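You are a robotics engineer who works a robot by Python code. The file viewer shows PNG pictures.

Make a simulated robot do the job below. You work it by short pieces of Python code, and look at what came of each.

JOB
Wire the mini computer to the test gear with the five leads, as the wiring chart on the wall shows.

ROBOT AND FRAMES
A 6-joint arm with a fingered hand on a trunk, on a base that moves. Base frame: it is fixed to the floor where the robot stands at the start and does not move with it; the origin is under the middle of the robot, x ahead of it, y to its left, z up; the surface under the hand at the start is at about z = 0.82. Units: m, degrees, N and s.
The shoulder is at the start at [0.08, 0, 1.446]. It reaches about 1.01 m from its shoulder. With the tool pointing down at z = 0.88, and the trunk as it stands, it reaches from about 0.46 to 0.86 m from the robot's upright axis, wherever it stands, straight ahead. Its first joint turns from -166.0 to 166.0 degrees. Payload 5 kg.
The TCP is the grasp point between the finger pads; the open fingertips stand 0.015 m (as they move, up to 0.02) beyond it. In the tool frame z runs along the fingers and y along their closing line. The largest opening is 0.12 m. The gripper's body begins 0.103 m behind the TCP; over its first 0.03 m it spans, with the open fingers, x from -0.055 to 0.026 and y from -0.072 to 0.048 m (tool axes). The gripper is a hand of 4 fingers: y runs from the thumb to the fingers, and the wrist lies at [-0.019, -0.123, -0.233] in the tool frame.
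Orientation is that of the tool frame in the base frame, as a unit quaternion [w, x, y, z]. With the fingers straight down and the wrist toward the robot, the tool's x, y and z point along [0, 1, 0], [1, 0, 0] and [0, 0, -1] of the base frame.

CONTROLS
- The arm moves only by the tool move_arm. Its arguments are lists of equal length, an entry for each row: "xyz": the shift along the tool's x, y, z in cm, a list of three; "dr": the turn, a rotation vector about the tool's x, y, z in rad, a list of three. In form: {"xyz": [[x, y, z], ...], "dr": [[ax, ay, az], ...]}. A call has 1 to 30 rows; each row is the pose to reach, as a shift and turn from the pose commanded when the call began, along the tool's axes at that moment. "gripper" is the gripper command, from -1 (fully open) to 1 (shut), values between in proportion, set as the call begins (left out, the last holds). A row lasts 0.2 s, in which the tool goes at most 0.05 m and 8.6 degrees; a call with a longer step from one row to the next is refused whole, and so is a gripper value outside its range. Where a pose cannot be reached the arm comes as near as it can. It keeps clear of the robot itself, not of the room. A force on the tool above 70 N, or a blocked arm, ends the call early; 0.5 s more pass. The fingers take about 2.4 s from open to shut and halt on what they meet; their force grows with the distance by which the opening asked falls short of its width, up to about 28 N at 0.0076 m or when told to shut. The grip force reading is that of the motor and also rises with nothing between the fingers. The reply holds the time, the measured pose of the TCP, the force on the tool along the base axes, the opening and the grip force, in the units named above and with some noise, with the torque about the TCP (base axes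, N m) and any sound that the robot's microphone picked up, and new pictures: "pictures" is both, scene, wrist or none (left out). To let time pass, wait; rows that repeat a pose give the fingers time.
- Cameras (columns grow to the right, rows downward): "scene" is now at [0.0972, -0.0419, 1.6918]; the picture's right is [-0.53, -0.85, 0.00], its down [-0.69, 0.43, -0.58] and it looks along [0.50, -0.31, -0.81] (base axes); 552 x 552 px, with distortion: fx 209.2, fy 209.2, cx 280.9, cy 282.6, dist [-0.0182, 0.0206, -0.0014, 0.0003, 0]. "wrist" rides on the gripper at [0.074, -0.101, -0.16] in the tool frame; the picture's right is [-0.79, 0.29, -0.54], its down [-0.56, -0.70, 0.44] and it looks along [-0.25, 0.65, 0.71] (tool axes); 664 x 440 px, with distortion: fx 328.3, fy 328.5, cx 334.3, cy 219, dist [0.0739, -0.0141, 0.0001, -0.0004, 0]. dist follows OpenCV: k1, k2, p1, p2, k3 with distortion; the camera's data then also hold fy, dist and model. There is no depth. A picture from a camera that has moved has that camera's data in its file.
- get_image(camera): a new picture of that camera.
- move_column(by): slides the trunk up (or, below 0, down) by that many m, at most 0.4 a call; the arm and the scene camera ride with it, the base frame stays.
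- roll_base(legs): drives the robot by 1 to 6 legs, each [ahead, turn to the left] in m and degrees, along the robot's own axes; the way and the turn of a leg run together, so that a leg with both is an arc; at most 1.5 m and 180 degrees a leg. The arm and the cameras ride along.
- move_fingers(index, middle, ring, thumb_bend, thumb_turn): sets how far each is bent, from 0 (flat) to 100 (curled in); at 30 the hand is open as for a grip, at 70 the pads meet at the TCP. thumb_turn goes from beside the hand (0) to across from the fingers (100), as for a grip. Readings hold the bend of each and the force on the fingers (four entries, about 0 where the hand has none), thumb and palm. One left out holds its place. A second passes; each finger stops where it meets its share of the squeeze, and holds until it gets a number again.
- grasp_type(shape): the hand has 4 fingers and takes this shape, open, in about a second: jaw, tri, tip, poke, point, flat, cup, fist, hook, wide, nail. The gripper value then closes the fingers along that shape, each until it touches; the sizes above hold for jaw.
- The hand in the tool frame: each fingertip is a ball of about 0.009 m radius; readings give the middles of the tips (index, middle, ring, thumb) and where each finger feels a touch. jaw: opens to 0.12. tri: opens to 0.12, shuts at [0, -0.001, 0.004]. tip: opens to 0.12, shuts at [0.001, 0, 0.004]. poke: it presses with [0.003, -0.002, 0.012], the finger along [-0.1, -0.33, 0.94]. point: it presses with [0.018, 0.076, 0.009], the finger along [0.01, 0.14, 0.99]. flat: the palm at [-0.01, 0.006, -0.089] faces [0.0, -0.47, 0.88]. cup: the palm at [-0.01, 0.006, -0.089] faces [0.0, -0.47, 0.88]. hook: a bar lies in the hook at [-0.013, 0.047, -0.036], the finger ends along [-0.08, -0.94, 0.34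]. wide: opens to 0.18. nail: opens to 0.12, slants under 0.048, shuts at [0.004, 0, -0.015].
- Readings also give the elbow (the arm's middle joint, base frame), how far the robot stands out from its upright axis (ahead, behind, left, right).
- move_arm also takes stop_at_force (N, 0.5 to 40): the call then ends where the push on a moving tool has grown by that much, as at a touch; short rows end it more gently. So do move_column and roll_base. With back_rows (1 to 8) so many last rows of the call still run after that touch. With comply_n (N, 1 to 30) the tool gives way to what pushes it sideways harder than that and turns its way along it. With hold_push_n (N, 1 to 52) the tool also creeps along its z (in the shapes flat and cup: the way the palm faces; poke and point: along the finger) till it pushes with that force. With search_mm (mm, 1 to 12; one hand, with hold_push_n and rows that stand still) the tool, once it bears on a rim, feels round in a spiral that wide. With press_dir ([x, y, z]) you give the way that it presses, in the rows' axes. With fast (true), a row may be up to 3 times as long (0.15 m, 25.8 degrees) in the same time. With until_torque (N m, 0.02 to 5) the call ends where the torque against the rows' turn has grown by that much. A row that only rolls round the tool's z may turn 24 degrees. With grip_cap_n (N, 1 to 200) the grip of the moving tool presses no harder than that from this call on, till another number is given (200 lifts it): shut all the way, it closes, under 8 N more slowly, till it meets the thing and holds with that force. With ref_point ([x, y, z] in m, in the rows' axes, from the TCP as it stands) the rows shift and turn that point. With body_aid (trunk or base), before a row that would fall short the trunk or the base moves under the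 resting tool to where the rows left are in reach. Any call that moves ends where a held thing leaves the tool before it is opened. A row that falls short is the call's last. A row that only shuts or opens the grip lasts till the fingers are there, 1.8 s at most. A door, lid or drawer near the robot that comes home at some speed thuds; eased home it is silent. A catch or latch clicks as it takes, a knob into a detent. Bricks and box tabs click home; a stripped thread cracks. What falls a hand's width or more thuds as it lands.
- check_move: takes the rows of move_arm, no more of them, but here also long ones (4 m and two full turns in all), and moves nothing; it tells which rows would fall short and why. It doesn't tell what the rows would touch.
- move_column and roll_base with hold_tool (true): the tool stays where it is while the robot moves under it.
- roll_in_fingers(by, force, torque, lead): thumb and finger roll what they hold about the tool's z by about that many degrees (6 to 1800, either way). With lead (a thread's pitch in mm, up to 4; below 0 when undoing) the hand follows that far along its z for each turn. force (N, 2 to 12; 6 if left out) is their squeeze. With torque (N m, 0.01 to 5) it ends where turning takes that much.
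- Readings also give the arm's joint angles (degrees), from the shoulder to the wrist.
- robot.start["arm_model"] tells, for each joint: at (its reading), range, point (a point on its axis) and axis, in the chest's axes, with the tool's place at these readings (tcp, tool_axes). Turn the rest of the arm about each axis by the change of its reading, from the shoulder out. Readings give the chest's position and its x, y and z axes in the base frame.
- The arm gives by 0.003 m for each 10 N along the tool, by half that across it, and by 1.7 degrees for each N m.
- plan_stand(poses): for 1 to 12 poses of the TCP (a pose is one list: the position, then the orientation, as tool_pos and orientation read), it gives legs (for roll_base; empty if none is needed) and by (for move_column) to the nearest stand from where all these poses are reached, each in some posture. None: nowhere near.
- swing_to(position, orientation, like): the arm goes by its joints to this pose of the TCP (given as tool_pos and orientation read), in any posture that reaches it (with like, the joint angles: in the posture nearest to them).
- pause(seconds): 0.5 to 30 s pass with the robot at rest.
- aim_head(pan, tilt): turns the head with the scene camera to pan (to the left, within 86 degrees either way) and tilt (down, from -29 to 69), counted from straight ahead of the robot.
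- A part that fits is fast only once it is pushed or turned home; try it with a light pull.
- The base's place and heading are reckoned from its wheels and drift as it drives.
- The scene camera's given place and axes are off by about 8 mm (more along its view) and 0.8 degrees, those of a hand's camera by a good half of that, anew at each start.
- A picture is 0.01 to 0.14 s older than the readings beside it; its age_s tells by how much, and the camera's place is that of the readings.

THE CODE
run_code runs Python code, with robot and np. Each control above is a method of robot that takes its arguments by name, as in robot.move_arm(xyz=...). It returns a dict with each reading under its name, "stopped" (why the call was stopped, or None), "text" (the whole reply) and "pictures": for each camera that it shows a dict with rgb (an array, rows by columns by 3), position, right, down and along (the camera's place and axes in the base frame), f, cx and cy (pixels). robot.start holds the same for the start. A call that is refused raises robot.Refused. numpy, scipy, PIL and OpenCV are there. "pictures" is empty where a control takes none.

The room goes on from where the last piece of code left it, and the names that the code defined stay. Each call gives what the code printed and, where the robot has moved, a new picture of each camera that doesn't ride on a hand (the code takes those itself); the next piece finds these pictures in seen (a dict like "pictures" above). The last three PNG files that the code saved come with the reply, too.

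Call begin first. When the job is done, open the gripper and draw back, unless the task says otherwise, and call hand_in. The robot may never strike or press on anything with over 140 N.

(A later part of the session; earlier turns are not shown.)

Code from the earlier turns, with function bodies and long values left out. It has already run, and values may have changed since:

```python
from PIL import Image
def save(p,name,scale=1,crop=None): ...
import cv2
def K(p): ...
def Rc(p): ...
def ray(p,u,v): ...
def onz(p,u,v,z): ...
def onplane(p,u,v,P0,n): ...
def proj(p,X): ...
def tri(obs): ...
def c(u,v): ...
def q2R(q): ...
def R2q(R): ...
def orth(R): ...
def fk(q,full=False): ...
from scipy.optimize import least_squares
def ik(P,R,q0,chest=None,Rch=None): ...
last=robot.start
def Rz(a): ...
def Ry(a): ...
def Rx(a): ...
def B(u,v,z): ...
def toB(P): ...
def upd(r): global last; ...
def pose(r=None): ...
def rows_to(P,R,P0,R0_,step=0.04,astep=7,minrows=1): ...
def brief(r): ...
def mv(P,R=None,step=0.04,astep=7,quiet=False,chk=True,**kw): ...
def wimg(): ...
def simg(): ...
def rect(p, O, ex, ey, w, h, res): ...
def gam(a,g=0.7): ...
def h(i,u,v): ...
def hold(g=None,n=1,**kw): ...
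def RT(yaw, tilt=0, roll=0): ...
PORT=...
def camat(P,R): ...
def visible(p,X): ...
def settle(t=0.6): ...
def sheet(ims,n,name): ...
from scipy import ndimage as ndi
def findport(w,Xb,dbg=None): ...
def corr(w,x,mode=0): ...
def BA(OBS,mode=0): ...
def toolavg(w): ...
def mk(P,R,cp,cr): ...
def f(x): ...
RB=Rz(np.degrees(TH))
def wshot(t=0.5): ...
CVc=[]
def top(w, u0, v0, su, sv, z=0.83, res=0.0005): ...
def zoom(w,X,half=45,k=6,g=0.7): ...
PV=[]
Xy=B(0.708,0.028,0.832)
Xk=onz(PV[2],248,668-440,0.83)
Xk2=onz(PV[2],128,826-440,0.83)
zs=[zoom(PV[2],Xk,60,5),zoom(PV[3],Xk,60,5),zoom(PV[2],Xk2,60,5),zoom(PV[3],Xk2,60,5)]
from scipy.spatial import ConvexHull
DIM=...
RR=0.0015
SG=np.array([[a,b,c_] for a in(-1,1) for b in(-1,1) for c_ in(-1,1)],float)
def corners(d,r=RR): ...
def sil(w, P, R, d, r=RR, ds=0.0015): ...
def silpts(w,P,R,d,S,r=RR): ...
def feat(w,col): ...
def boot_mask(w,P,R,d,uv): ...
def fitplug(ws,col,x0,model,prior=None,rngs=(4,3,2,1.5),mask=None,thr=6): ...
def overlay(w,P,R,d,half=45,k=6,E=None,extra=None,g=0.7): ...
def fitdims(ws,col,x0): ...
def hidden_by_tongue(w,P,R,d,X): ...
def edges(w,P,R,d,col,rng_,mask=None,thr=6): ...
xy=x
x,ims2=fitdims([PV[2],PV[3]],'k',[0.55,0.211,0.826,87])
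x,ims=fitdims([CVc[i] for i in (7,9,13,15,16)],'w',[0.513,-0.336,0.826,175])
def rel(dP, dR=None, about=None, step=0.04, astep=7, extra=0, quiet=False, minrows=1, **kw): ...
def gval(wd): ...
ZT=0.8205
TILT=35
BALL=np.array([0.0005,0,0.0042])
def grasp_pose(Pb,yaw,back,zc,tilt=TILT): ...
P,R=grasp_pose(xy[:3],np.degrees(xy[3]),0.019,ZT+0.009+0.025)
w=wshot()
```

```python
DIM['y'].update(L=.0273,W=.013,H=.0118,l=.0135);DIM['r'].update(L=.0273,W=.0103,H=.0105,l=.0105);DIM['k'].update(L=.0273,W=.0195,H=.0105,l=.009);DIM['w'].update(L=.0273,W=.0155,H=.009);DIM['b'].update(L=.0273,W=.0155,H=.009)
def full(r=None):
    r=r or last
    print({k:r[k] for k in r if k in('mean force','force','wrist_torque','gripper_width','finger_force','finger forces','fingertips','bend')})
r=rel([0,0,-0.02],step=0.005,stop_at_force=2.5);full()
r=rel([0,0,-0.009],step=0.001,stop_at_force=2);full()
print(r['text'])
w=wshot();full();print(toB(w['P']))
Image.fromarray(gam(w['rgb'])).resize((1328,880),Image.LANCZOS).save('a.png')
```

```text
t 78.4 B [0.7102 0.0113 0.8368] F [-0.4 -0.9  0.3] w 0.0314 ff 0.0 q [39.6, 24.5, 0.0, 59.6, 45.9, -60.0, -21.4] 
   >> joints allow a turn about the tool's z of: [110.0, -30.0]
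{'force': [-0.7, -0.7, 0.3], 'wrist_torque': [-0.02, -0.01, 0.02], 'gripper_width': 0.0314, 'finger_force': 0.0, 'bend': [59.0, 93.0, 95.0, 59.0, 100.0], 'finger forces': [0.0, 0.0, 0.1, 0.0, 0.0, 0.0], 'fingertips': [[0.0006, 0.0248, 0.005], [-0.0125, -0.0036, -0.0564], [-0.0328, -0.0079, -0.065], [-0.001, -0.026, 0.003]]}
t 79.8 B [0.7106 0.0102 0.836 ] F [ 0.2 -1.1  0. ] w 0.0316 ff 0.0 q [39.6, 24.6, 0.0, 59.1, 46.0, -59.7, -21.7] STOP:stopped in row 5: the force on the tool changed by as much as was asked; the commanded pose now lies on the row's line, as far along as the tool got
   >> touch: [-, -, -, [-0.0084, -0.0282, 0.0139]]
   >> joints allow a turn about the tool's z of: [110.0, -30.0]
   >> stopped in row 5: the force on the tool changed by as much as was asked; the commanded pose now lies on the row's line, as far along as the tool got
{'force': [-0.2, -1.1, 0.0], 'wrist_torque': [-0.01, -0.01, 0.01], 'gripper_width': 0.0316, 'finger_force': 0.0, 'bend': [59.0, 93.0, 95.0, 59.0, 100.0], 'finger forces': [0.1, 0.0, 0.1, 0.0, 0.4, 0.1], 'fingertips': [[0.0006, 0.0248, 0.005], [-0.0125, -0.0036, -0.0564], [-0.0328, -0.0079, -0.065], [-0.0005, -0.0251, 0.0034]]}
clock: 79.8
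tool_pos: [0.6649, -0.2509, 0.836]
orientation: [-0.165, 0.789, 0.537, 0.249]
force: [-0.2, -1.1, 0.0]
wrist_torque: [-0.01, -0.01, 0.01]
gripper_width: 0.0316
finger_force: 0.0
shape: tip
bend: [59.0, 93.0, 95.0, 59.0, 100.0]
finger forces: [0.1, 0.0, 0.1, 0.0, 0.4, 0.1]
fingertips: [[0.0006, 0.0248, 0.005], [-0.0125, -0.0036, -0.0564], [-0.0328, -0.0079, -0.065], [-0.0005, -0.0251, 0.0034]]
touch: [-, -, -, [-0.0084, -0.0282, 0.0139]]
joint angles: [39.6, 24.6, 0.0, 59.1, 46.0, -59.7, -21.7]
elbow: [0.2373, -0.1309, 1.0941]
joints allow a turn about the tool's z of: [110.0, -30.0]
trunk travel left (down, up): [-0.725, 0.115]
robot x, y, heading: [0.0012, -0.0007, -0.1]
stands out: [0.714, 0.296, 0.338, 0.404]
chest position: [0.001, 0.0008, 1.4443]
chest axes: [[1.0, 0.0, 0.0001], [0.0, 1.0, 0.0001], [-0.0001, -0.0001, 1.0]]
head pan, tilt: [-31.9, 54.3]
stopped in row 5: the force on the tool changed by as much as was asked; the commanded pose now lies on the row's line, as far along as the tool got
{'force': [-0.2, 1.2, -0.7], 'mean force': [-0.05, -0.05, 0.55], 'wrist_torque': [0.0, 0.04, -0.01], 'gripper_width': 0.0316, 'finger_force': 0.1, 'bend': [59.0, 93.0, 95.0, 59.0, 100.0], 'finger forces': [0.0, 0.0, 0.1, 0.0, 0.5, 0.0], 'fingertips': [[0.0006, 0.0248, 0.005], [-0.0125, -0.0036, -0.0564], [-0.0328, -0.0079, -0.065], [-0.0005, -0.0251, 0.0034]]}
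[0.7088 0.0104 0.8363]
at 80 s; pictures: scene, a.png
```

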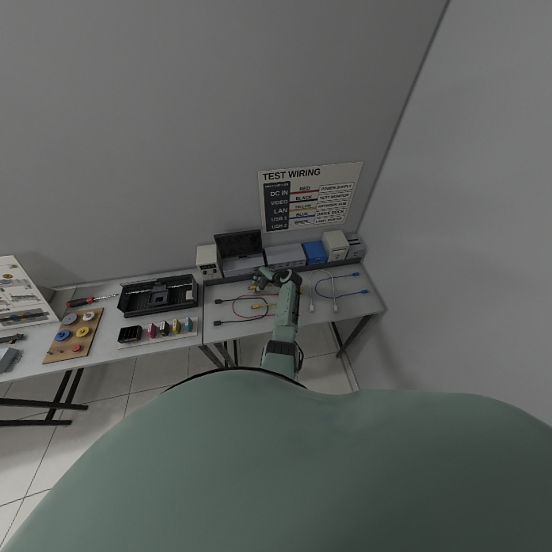

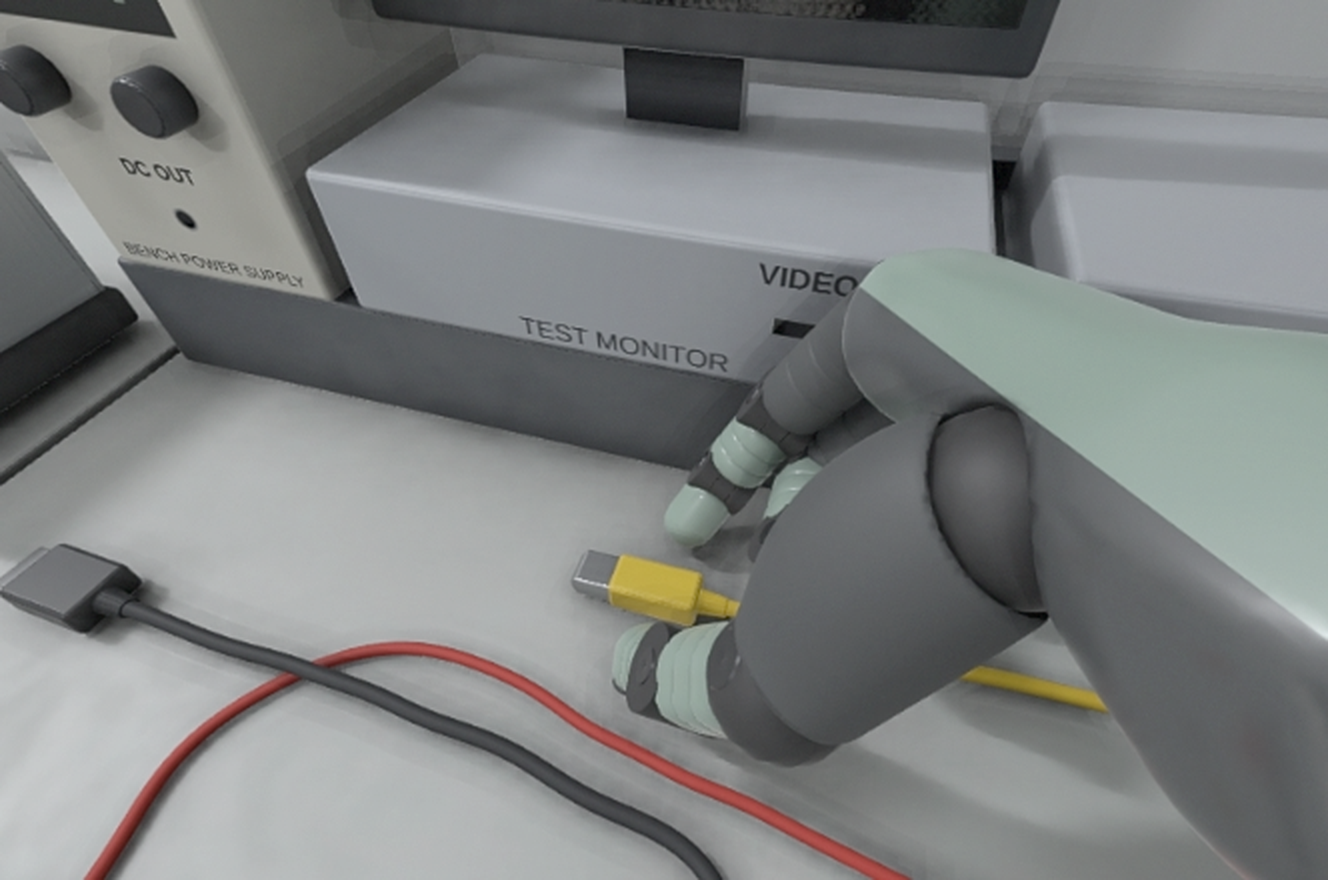

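```python
def full(r=None):
    r=r or last
    print({k:r[k] for k in r if k in('mean force','wrist_torque','gripper_width','finger_force','finger forces','bend','touch')},'tips',r['fingertips'][0],r['fingertips'][3])
r=hold(1.0,4,grip_cap_n=6);brief(r);full()
w=wshot();full()
Image.fromarray(gam(w['rgb'])[200:400,240:440]).resize((1000,1000),Image.BICUBIC).save('a.png')
```

```text
t 82.4 B [0.7094 0.01   0.8357] F [ 0.1 -0.   0.4] w 0.0094 ff 6.0 q [39.7, 24.4, 0.0, 59.3, 46.0, -59.8, -21.7] 
   >> touch: [[0.0015, 0.0051, 0.0066], -, -, [-0.0002, -0.009, 0.0049]]
   >> joints allow a turn about the tool's z of: [110.0, -30.0]
{'mean force': [0.06, -0.07, 0.39], 'wrist_torque': [-0.02, 0.03, 0.0], 'gripper_width': 0.0094, 'finger_force': 6.0, 'bend': [67.0, 99.0, 100.0, 65.0, 100.0], 'finger forces': [5.2, 0.0, 0.1, 0.0, 5.0, 0.1], 'touch': [[0.0015, 0.0051, 0.0066], None, None, [-0.0002, -0.009, 0.0049]]} tips [0.0028, 0.0122, 0.0051] [-0.0005, -0.0159, 0.0023]
{'mean force': [-0.15, 0.01, 0.54], 'wrist_torque': [0.01, 0.0, -0.04], 'gripper_width': 0.0094, 'finger_force': 5.4, 'bend': [67.0, 100.0, 100.0, 65.0, 100.0], 'finger forces': [5.2, 0.1, 0.0, 0.0, 5.0, 0.0], 'touch': [[0.0007, 0.0058, 0.0055], None, None, [-0.0002, -0.009, 0.0056]]} tips [0.0028, 0.0122, 0.0051] [-0.0004, -0.017, 0.0029]
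at 83 s; pictures: scene, a.png
```

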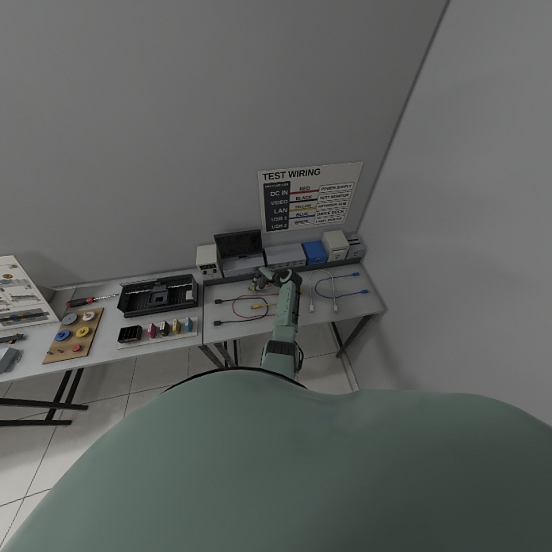

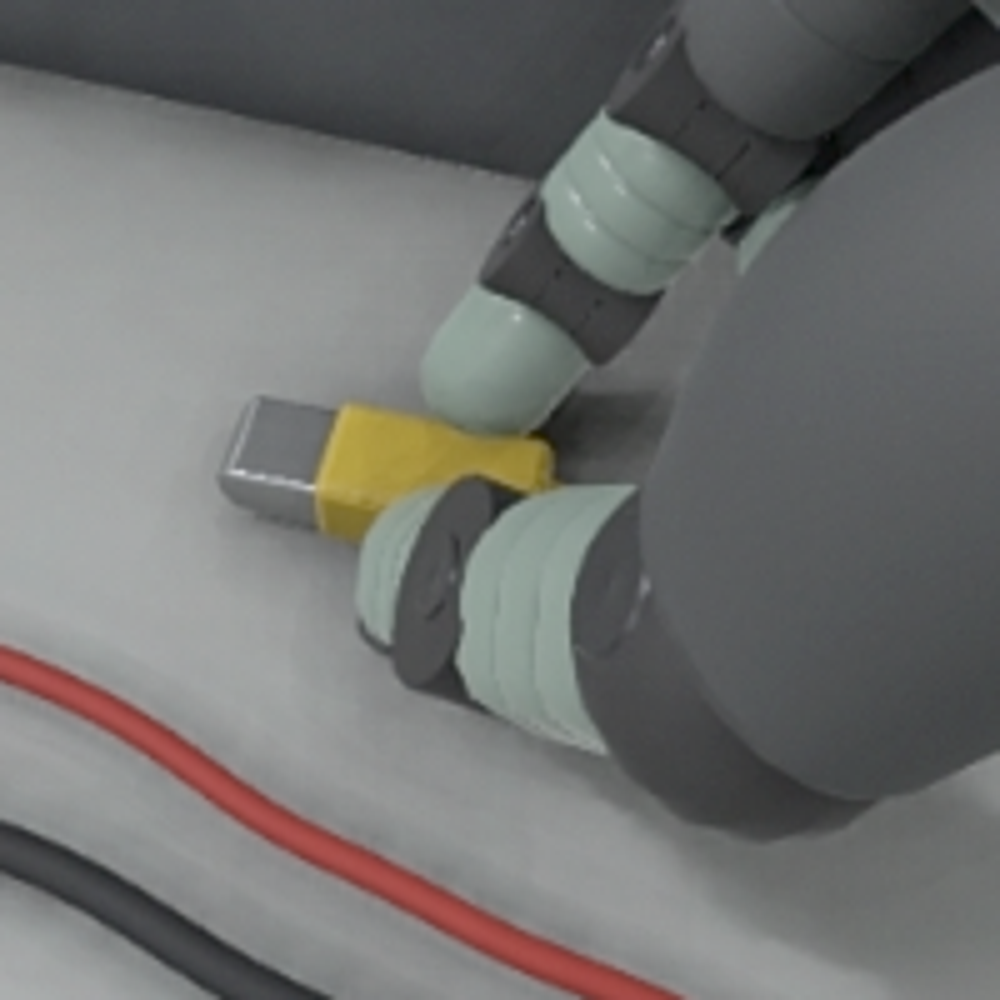

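```python
def hz(w,k=4): return cv2.resize(gam(w['rgb'])[220:350,250:400],None,fx=k,fy=k,interpolation=cv2.INTER_CUBIC)
ims=[]
rel([0,0,0.008],step=0.002);w=wshot();full();ims.append(hz(w))
for f_ in (10,16):
    r=hold(1.0,4,grip_cap_n=f_);brief(r);w=wshot();full();ims.append(hz(w))
sheet(ims,2,'a.png')
```

```text
t 84.4 B [0.7102 0.0112 0.8447] F [0.1 0.1 0.2] w 0.0094 ff 5.8 q [39.6, 24.2, 0.0, 61.0, 45.4, -60.8, -20.5] 
   >> touch: [[0.0008, 0.0054, 0.0061], -, -, [-0.0005, -0.0082, 0.005]]
   >> joints allow a turn about the tool's z of: [110.0, -30.0]
{'mean force': [0.09, 0.39, -0.19], 'wrist_torque': [-0.03, -0.03, 0.01], 'gripper_width': 0.0094, 'finger_force': 5.9, 'bend': [67.0, 100.0, 100.0, 65.0, 100.0], 'finger forces': [5.0, 0.0, 0.0, 0.0, 4.9, 0.0], 'touch': [[0.0015, 0.0048, 0.0064], None, None, [0.0, -0.0092, 0.0057]]} tips [0.0028, 0.0122, 0.0051] [-0.0004, -0.017, 0.0029]
t 85.7 B [0.7103 0.011  0.8448] F [-0.1 -0.1 -0.2] w 0.0075 ff 10.0 q [39.7, 24.2, 0.0, 61.0, 45.4, -60.8, -20.5] 
   >> touch: [[0.0013, 0.006, 0.0065], -, -, [0.0003, -0.0078, 0.0051]]
   >> joints allow a turn about the tool's z of: [110.0, -30.0]
{'mean force': [-0.04, 0.47, -0.05], 'wrist_torque': [0.02, 0.0, 0.0], 'gripper_width': 0.0075, 'finger_force': 10.1, 'bend': [67.0, 100.0, 100.0, 66.0, 100.0], 'finger forces': [8.5, 0.0, 0.0, 0.0, 8.5, 0.0], 'touch': [[0.001, 0.0058, 0.0055], None, None, [-0.0004, -0.0075, 0.0043]]} tips [0.0028, 0.0122, 0.0051] [-0.0004, -0.0161, 0.0032]
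t 87.1 B [0.7103 0.011  0.8448] F [ 0.4 -0.1 -0.4] w 0.0086 ff 15.8 q [39.7, 24.2, 0.0, 61.0, 45.4, -60.8, -20.5] 
   >> touch: [[0.0017, 0.0052, 0.0061], -, -, [-0.0001, -0.0088, 0.0046]]
   >> joints allow a turn about the tool's z of: [110.0, -30.0]
{'mean force': [-0.15, 0.05, 0.1], 'wrist_torque': [0.01, 0.01, 0.0], 'gripper_width': 0.0086, 'finger_force': 16.6, 'bend': [68.0, 100.0, 100.0, 66.0, 100.0], 'finger forces': [14.0, 0.1, 0.0, 0.0, 13.9, 0.0], 'touch': [[0.0007, 0.0047, 0.0056], None, None, [-0.0003, -0.0094, 0.0051]]} tips [0.0032, 0.011, 0.0048] [0.0007, -0.015, 0.003]
at 88 s; pictures: scene, a.png
```

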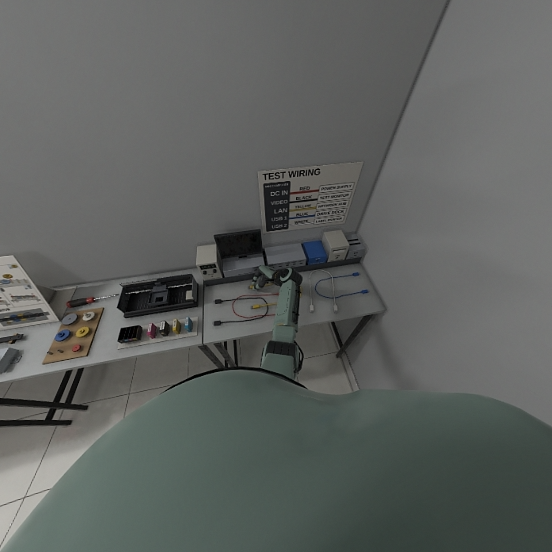

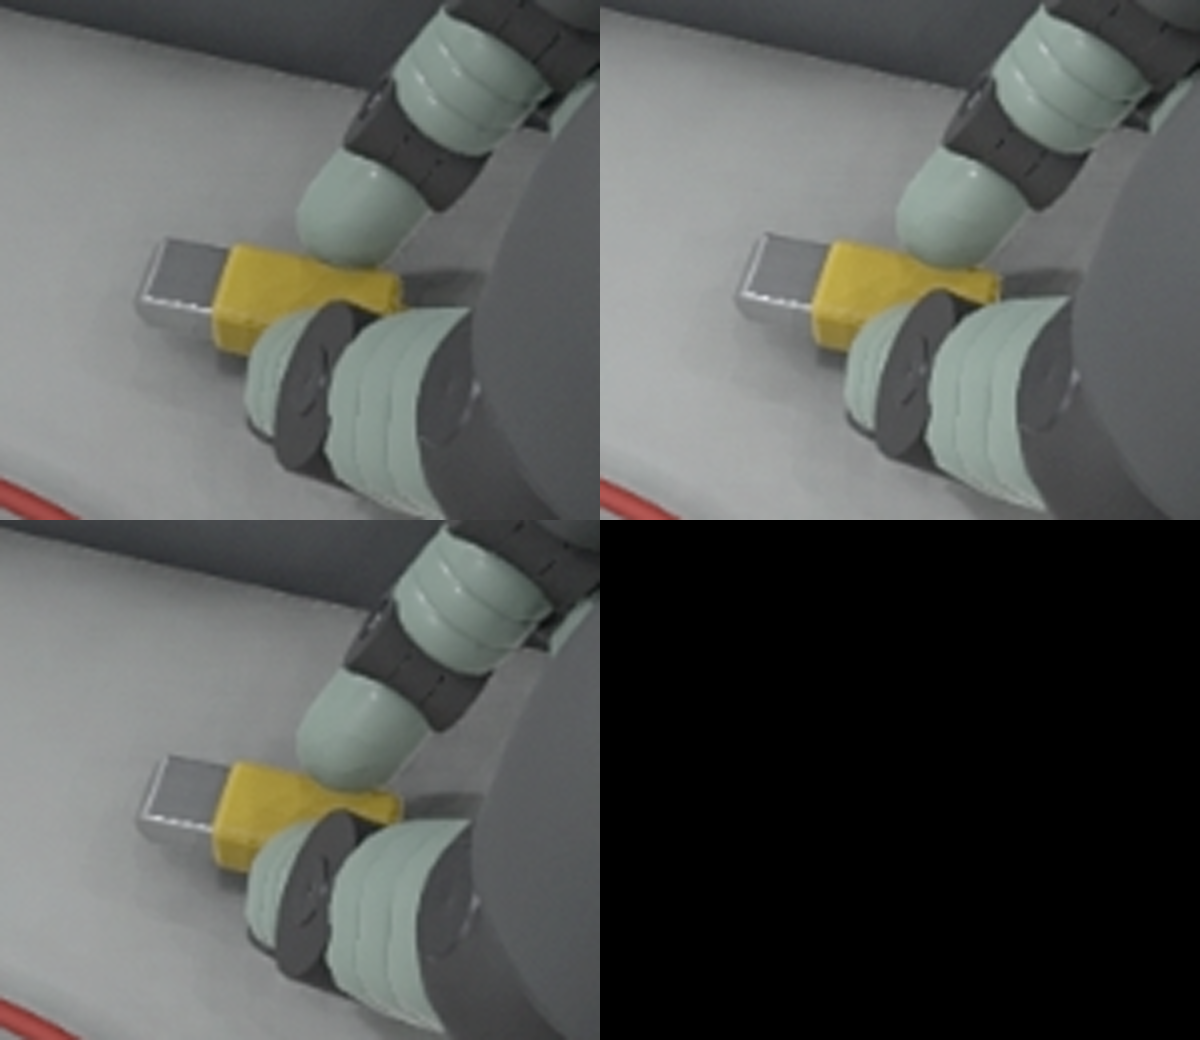

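```python
ims=[]
rel(B(-0.02,0,0.06),step=0.015);w=wshot();ims.append(hz(w))
mv(B(0.68,-0.12,0.92),RT(45,TILT),step=0.02,astep=6);w=wshot();ims.append(hz(w));full()
mv(B(0.68,-0.30,0.905),RT(0,TILT),step=0.02,astep=6);w=wshot();ims.append(hz(w));full()
sheet(ims,2,'a.png');save(w,'b.png',2)
def scn(name='s.png'):
    s=simg();Image.fromarray(gam(top(s,0.64,-0.16,0.42,0.92,res=0.00075,z=0.825))).save(name);return s
s=scn()
```

```text
t 88.6 B [0.7072 0.0101 0.8604] F [ 0.8 -0.1  0.3] w 0.0 ff 2.8 q [39.8, 23.0, 0.0, 65.7, 44.1, -63.5, -17.7] STOP:stopped in row 3: the held thing left the tool; the commanded pose is now the measured one
   >> joints allow a turn about the tool's z of: [110.0, -40.0]
   >> stopped in row 3: the held thing left the tool; the commanded pose is now the measured one
t 91.2 B [ 0.6791 -0.1182  0.9219] F [0.2 0.3 0.1] w 0.0 ff 15.8 q [43.7, 9.5, 0.0, 95.3, 13.2, -57.2, 32.8] 
   >> joints allow a turn about the tool's z of: [160.0, -140.0]
{'mean force': [0.26, 0.2, -0.32], 'wrist_torque': [-0.01, -0.02, -0.04], 'gripper_width': 0.0, 'finger_force': 16.0, 'bend': [70.0, 100.0, 100.0, 70.0, 100.0], 'finger forces': [0.0, 0.1, 0.0, 0.1, 0.0, 0.0]} tips [0.0029, 0.0054, 0.0049] [-0.0003, -0.0074, 0.0028]
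t 94.1 B [ 0.6793 -0.3006  0.9046] F [-0.1  0.1  0.7] w 0.0 ff 16.1 q [45.9, 17.3, 0.0, 81.9, -25.6, -56.5, 83.7] 
   >> joints allow a turn about the tool's z of: [120.0, -40.0]
{'mean force': [-0.26, -0.04, 0.38], 'wrist_torque': [0.05, 0.01, 0.0], 'gripper_width': 0.0, 'finger_force': 15.5, 'bend': [70.0, 100.0, 100.0, 70.0, 100.0], 'finger forces': [0.1, 0.0, 0.0, 0.1, 0.0, 0.1]} tips [0.0029, 0.0054, 0.0049] [-0.0003, -0.0074, 0.0028]
at 95 s; pictures: scene, a.png, b.png, s.png
```

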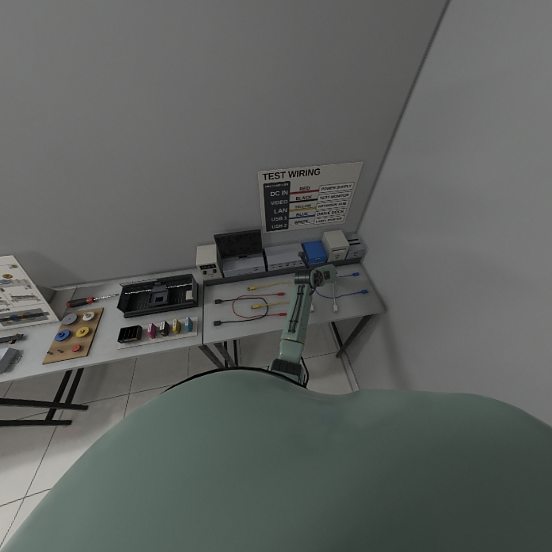

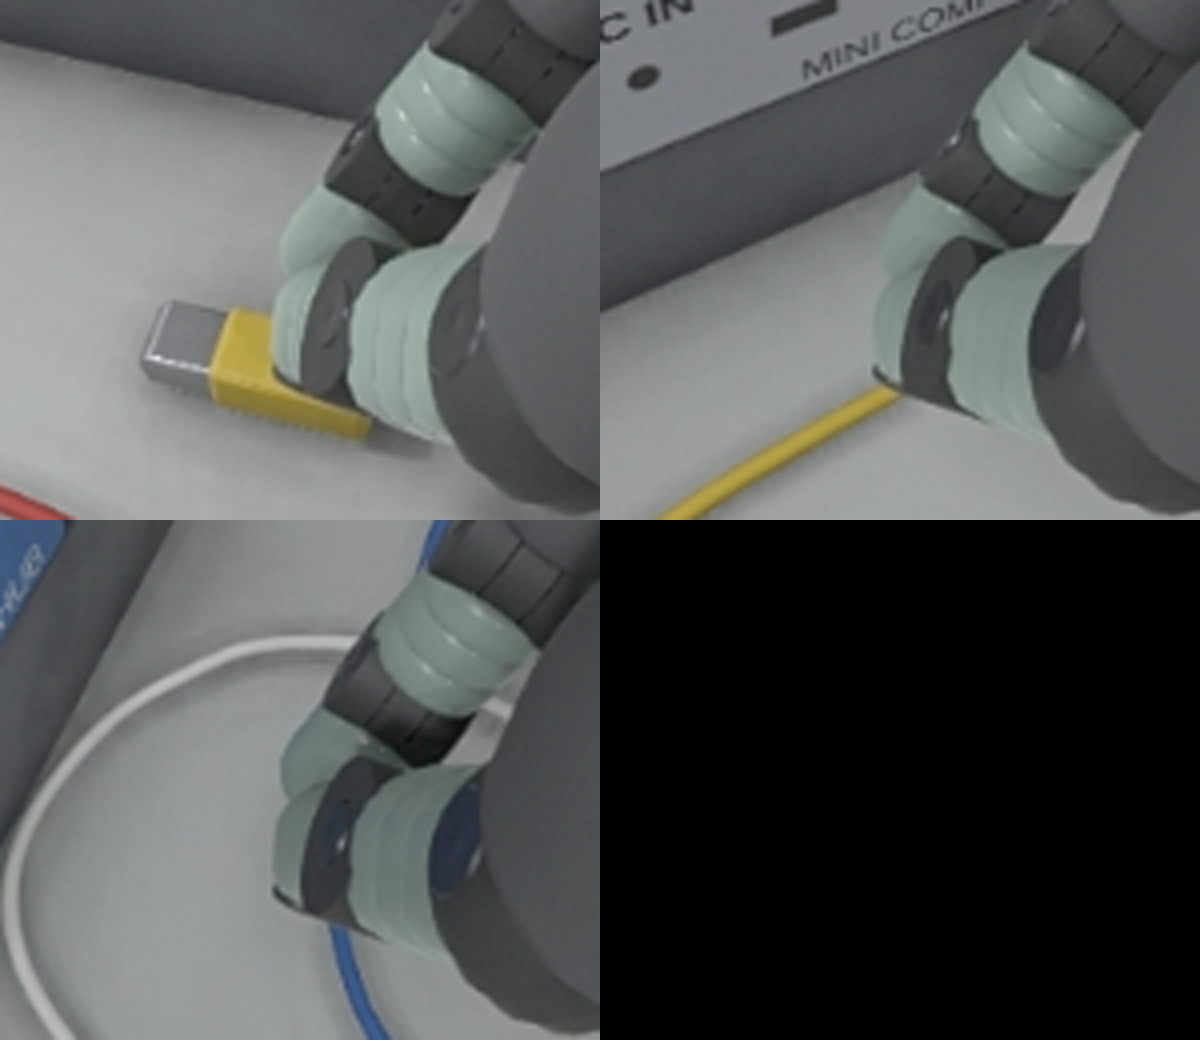

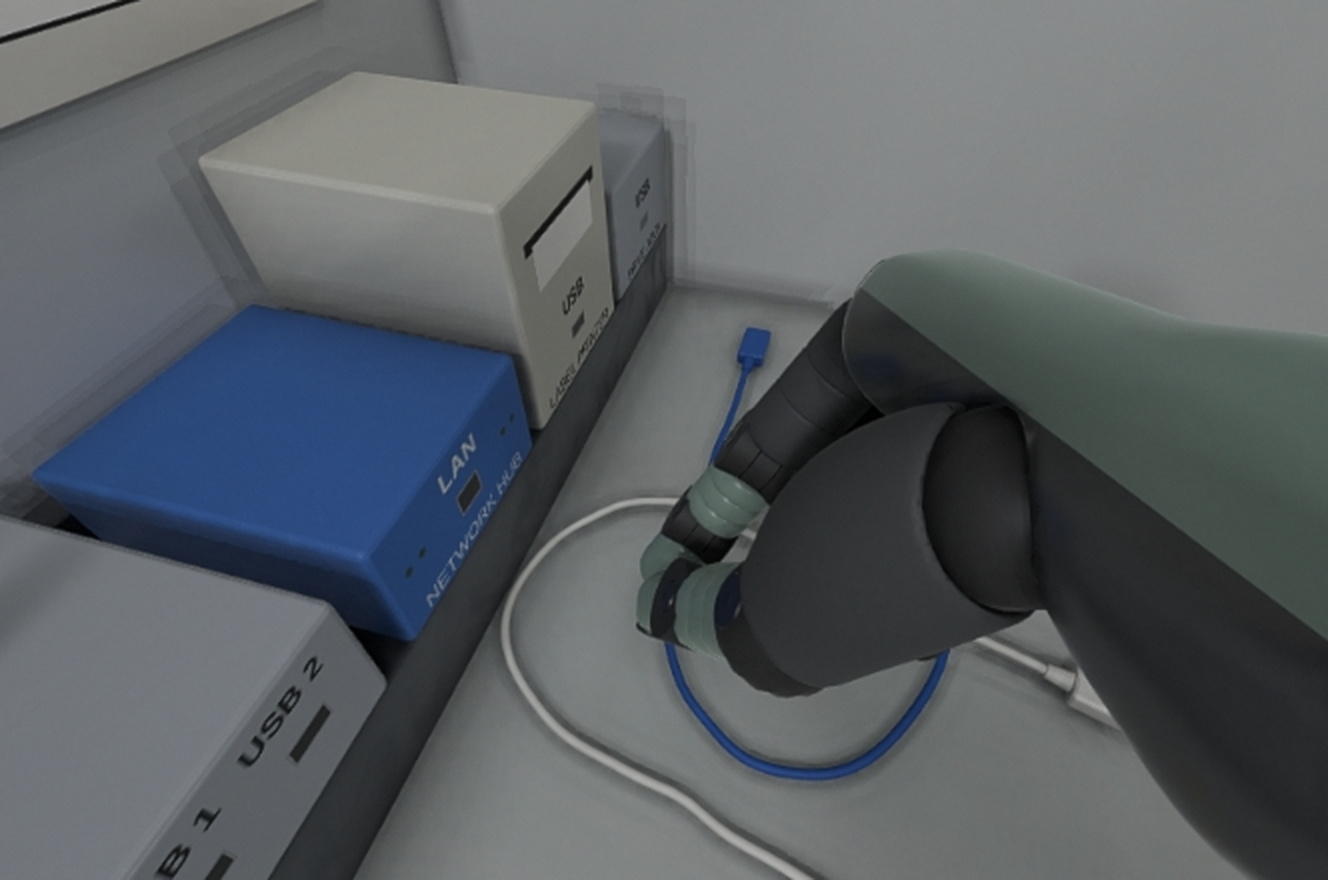

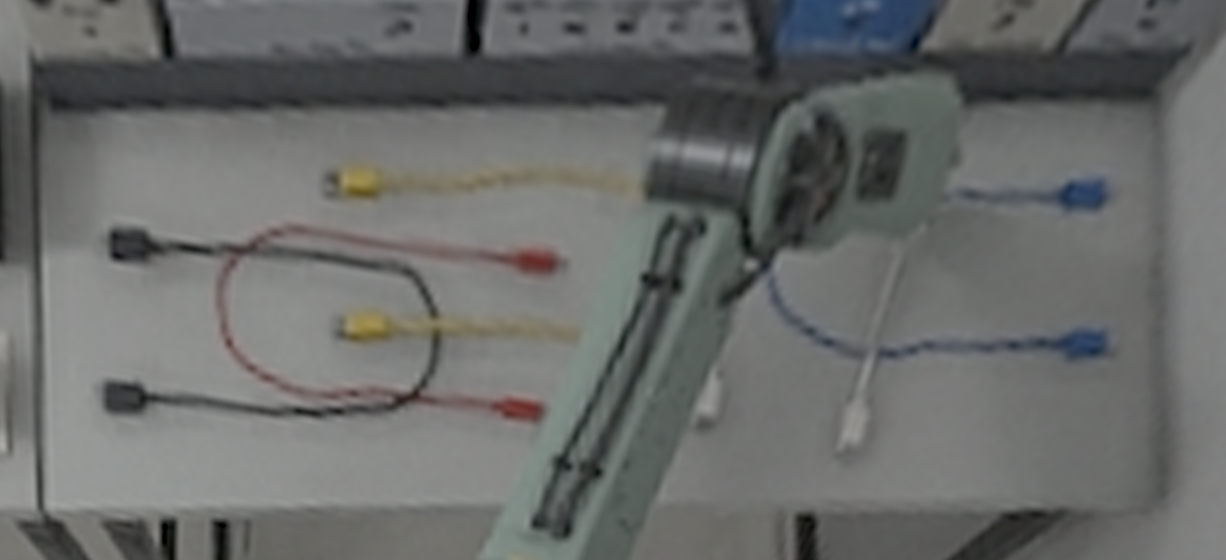

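```python
dbg=[]
for k in ['usb2','hub','prn','dock']:
    uv=findport(w,PORT[k],dbg);print(k,uv,proj(w,B(*PORT[k])))
WH=w
Image.fromarray(gam(rect(w,B(0.7626,-0.2,1.0),B(0,-1,0),[0,0,-1],0.38,0.18,0.0003))).save('b.png')
class Stop(Exception): pass
def ok(r):
    if r['stopped']: raise Stop(r['stopped'])
    return r
ok(mv(B(0.68,-0.12,0.92),RT(45,20),gripper=0.3,quiet=True))
upd(robot.grasp_type(shape='nail'))
ok(mv(B(0.70,-0.01,0.865),RT(90,0),gripper=gval(0.026)))
w=wshot();full()
def fit_table(ws,col,x0,show=True,mask=None):
    d=DIM[col]
    if not isinstance(ws,list): ws=[ws]
    def model(x,i): return B(x[0],x[1],x[4]),RB@Rz(np.degrees(x[2]))@Ry(np.degrees(x[3])),d
    z0=ZT+d['H']/2
    x,sd,q,E=fitplug(ws,col,[x0[0],x0[1],np.radians(x0[2]),0,z0],model,lambda x:np.r_[x[3]/0.01,(x[4]-z0)/0.0002],rngs=(6,4,3,2,1.5),mask=mask)
    print('table fit',col,x[:2],round(np.degrees(x[2]),1),'pitch',round(np.degrees(x[3]),1),q)
    return np.array([x[0],x[1],np.degrees(x[2])]),overlay(ws[0],*model(x,0),E=E[0],half=50,k=6)
xt,im=fit_table(w,'y',[0.707,0.032,88]);sheet([im],1,'a.png');save(w,'c.png',2)
```

```text
usb2 [154.8859 366.0533] [[155.5819 365.8101]]
hub [234.3395 245.7913] [[237.8449 241.121 ]]
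prn [288.6804 161.9105] [[289.324  161.4554]]
dock [321.5584 110.1936] [[322.7362 108.9233]]
t 99.8 B [ 0.6989 -0.0097  0.8658] F [-3.4 -0.9  0.2] w 0.0274 ff 13.2 q [28.3, 17.8, 0.0, 83.2, 4.7, -63.7, -7.3] 
   >> touch: [[0.0036, 0.065, -0.0446], -, -, -]
   >> joints allow a turn about the tool's z of: [110.0, -90.0]
{'mean force': [-6.05, 2.03, -0.2], 'wrist_torque': [-0.14, -0.38, 0.0], 'gripper_width': 0.0235, 'finger_force': 0.1, 'bend': [72.0, 93.0, 95.0, 48.0, 100.0], 'finger forces': [10.9, 0.1, 0.1, 0.0, 0.0, 0.1], 'touch': [[0.0045, 0.0655, -0.0456], None, None, None]} tips [0.0035, 0.0201, -0.0137] [0.0026, -0.0227, -0.0168]
table fit y [0.7041 0.0349] 91.8 pitch 0.2 (37, 0.16)
at 100 s; pictures: scene, b.png, a.png, c.png
```

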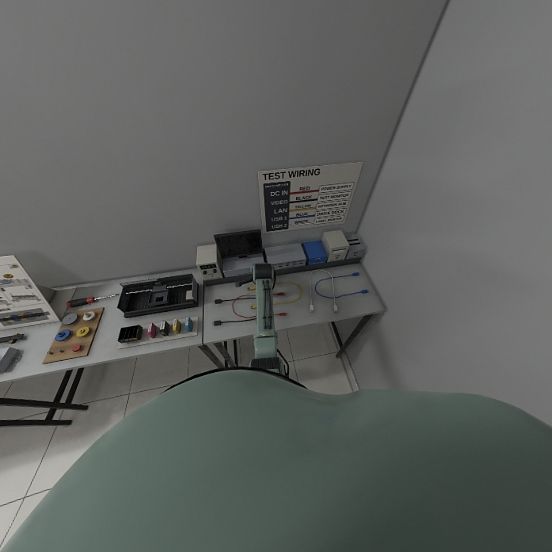

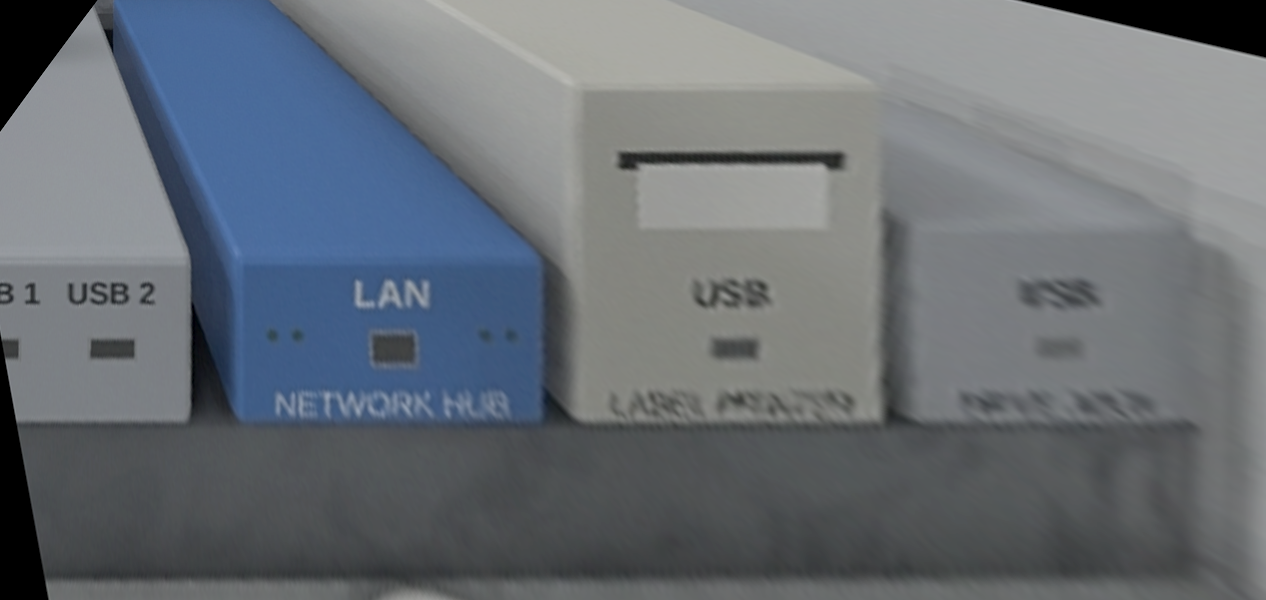

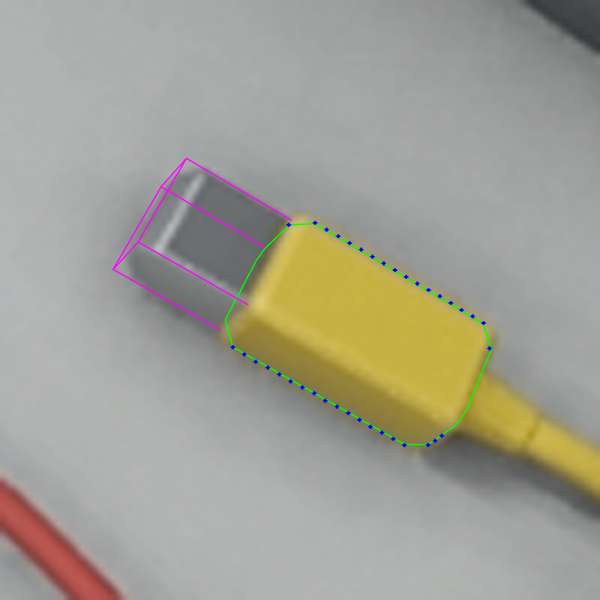

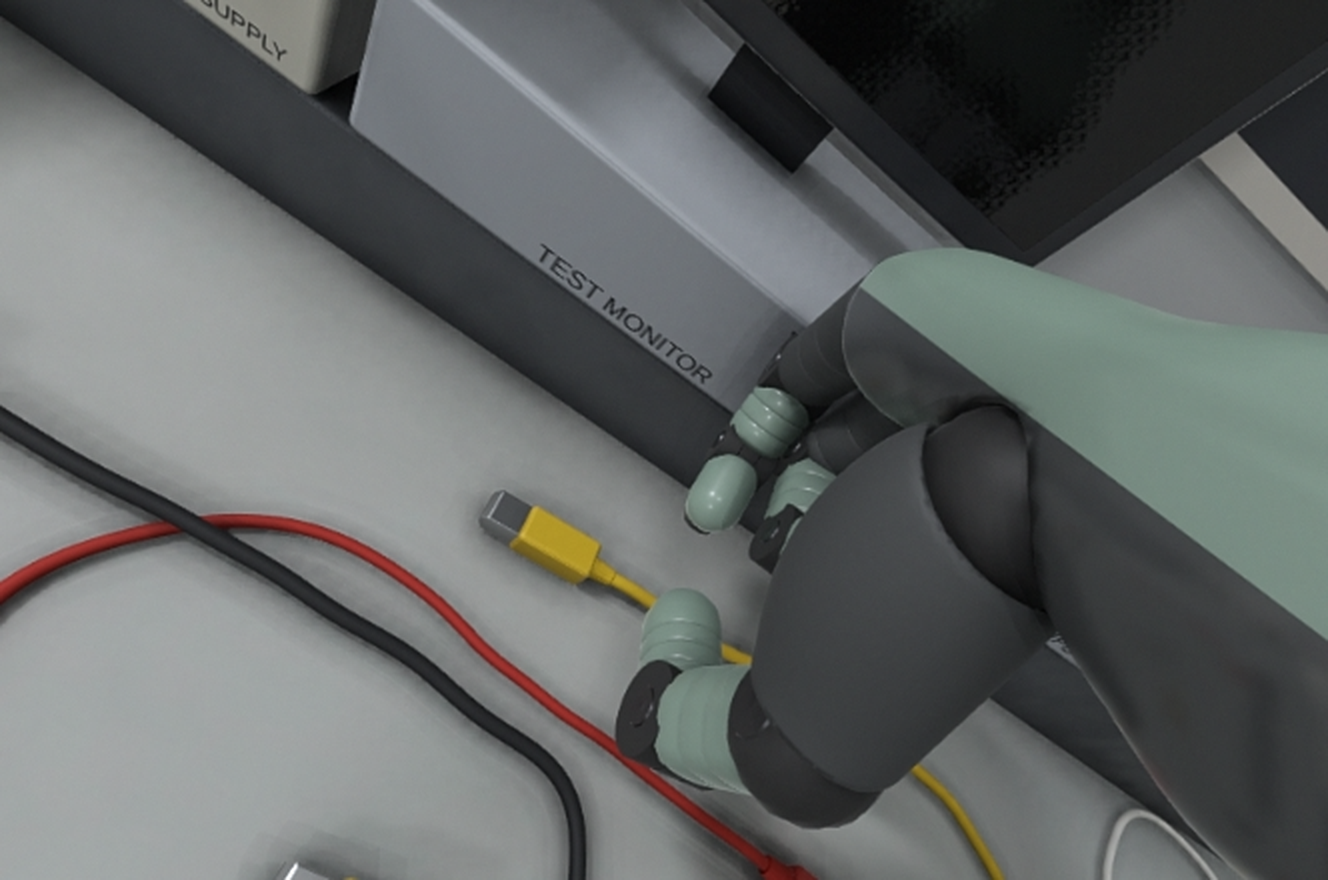

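```python
ok(rel(B(-0.05,0,0.01),step=0.02));full()
ok(mv(B(0.60,-0.02,0.865),RT(90,0)))
w=wshot();full()
xt,im=fit_table(w,'y',[0.600,0.031,90]);sheet([im],1,'a.png');save(w,'c.png',2)
dbg=[];print(findport(w,PORT['mvid'],dbg),proj(w,B(*PORT['mvid'])))
PORT['hub']=np.array([0.7626,-0.318,0.895]);PORT['dock']=np.array([0.7626,-0.5185,0.895])
```

```text
t 101.3 B [ 0.6503 -0.0107  0.8748] F [0.3 0.3 0.5] w 0.0288 ff 0.1 q [29.0, 11.5, 0.0, 93.8, 5.0, -68.5, -7.6] 
   >> joints allow a turn about the tool's z of: [140.0, -120.0]
{'wrist_torque': [-0.01, -0.01, -0.02], 'gripper_width': 0.0288, 'finger_force': 0.1, 'bend': [71.0, 93.0, 95.0, 48.0, 100.0], 'finger forces': [0.1, 0.0, 0.1, 0.1, 0.0, 0.0]} tips [0.0038, 0.0228, -0.0146] [0.0032, -0.0228, -0.0155]
t 102.2 B [ 0.6018 -0.0201  0.8648] F [0.5 0.1 0. ] w 0.0288 ff 0.1 q [31.0, 4.7, 0.0, 100.9, 5.8, -69.0, -9.8] 
   >> joints allow a turn about the tool's z of: [120.0, -160.0]
{'mean force': [-0.16, -0.51, 0.11], 'wrist_torque': [-0.04, 0.01, 0.0], 'gripper_width': 0.0288, 'finger_force': 0.1, 'bend': [71.0, 93.0, 95.0, 48.0, 100.0], 'finger forces': [0.0, 0.0, 0.0, 0.0, 0.1, 0.0]} tips [0.0038, 0.0228, -0.0146] [0.0032, -0.0228, -0.0155]
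table fit y [0.5986 0.0308] 91.2 pitch 0.4 (37, 0.25)
[401.8364 113.7407] [[402.1935 113.3838]]
at 103 s; pictures: scene, a.png, c.png
```

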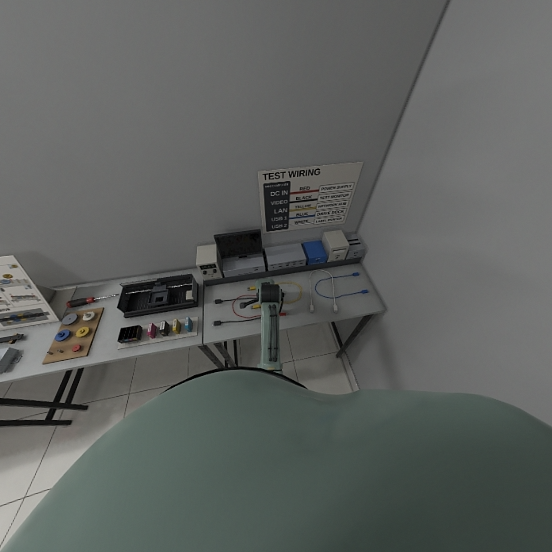

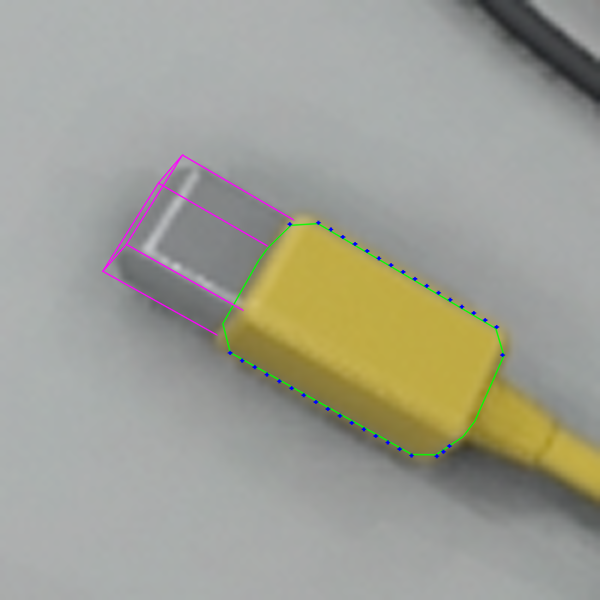

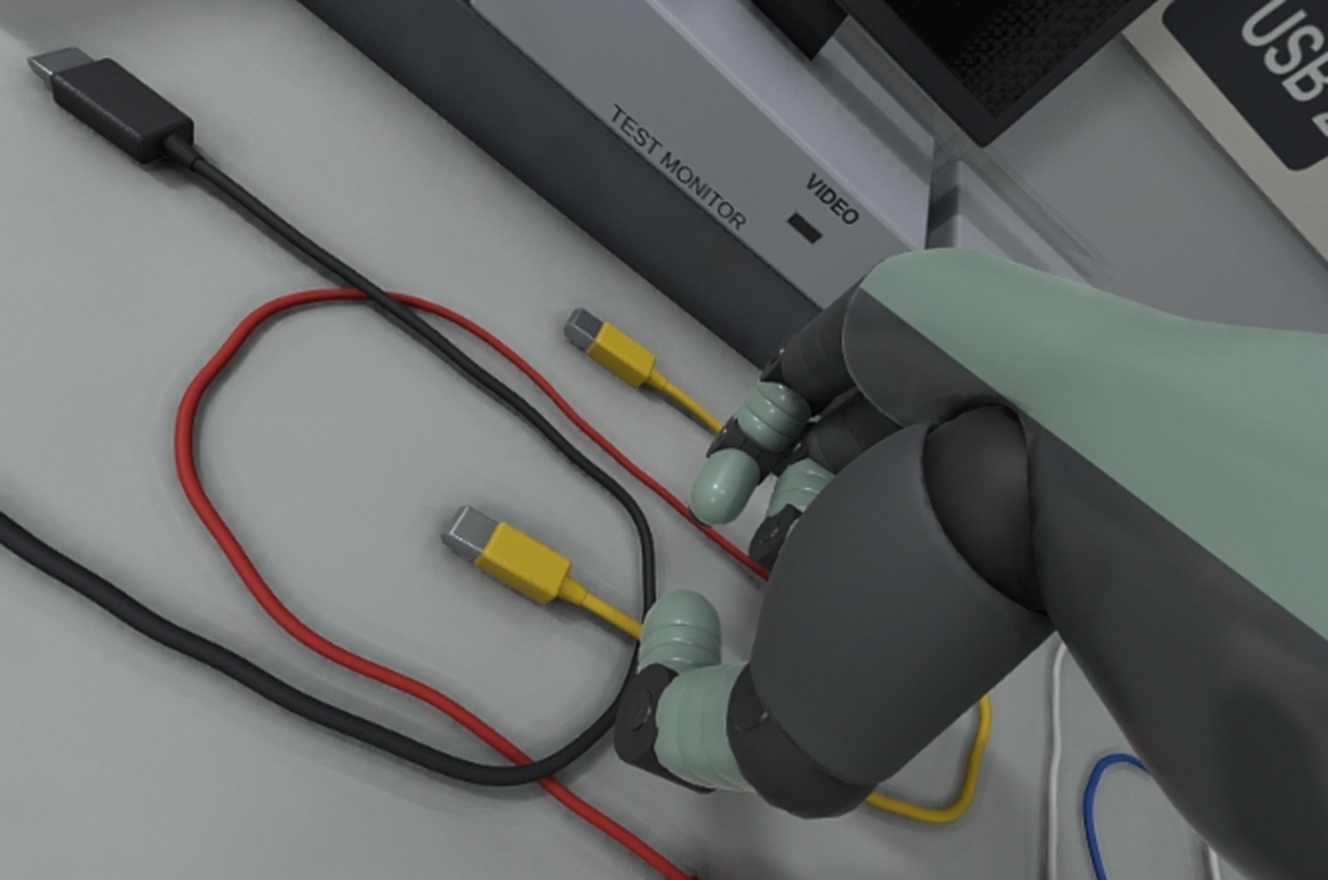

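```python
BALL=np.array([0.0035,0,-0.0153])
def goto(P,R,**kw):
    # relative move, from the averaged pose of the last wshot w
    return rel(P-w['P'],R@w['R'].T,**kw)
P,R=grasp_pose(xt[:2],xt[2],0.018,ZT+0.020,tilt=0)
ok(goto(P+[0,0,0.015],R,step=0.015));ok(rel([0,0,-0.015],step=0.005,stop_at_force=3))
r=rel([0,0,-0.014],step=0.001,stop_at_force=3);full()
w=wshot();full();print(toB(w['P']));ims=[hz(w)]
r=hold(1.0,6,grip_cap_n=5,hold_push_n=3);brief(r);w=wshot();full();ims.append(hz(w));print(toB(w['P']))
sheet(ims,2,'a.png')
```

```text
t 103.7 B [0.5979 0.0096 0.8414] F [ 0.3  0.8 -0.1] w 0.0288 ff 0.1 q [27.5, 3.6, 0.0, 98.4, 4.9, -65.5, -7.9] 
   >> joints allow a turn about the tool's z of: [170.0, -170.0]
t 104.9 B [0.5979 0.0095 0.8255] F [ 0.1 -0.4  0.4] w 0.0288 ff 0.0 q [27.5, 3.3, 0.0, 96.3, 5.0, -63.1, -8.0] 
   >> joints allow a turn about the tool's z of: [170.0, -150.0]
t 108.4 B [0.5979 0.0097 0.8135] F [0.8 1.2 1. ] w 0.029 ff 0.1 q [27.5, 3.2, 0.0, 94.3, 5.1, -60.8, -8.3] 
   >> touch: [[0.0095, 0.0169, -0.0064], -, -, -]
   >> joints allow a turn about the tool's z of: [160.0, -140.0]
{'wrist_torque': [0.02, -0.05, -0.03], 'gripper_width': 0.029, 'finger_force': 0.1, 'bend': [72.0, 93.0, 95.0, 48.0, 100.0], 'finger forces': [2.3, 0.1, 0.0, 0.1, 0.1, 0.0], 'touch': [[0.0095, 0.0169, -0.0064], None, None, None]} tips [0.0036, 0.0222, -0.0149] [0.0032, -0.0228, -0.0155]
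{'mean force': [0.04, -0.04, 2.21], 'wrist_torque': [-0.01, -0.03, 0.0], 'gripper_width': 0.029, 'finger_force': 0.0, 'bend': [72.0, 93.0, 95.0, 48.0, 100.0], 'finger forces': [2.4, 0.1, 0.1, 0.0, 0.1, 0.1], 'touch': [[0.0084, 0.0169, -0.0061], None, None, None]} tips [0.0036, 0.0222, -0.0149] [0.0032, -0.0228, -0.0155]
[0.5977 0.0096 0.8136]
t 111.1 B [0.596  0.0095 0.8135] F [ 0.6 -0.2  2.5] w 0.0101 ff 5.5 q [27.5, 3.2, 0.0, 94.1, 5.2, -60.7, -8.3] 
   >> touch: [[0.0058, 0.0084, -0.0111], -, -, [0.0035, -0.0094, -0.0165]]
   >> joints allow a turn about the tool's z of: [160.0, -140.0]
{'mean force': [-0.09, -0.93, 2.73], 'wrist_torque': [0.0, -0.05, -0.07], 'gripper_width': 0.0101, 'finger_force': 4.6, 'bend': [75.0, 99.0, 100.0, 48.0, 100.0], 'finger forces': [6.5, 0.0, 0.1, 0.1, 3.7, 0.1], 'touch': [[0.0068, 0.0089, -0.0108], None, None, [0.0043, -0.0089, -0.0169]]} tips [0.0062, 0.012, -0.0156] [0.0029, -0.0165, -0.0164]
[0.5967 0.0093 0.8134]
at 112 s; pictures: scene, a.png
```

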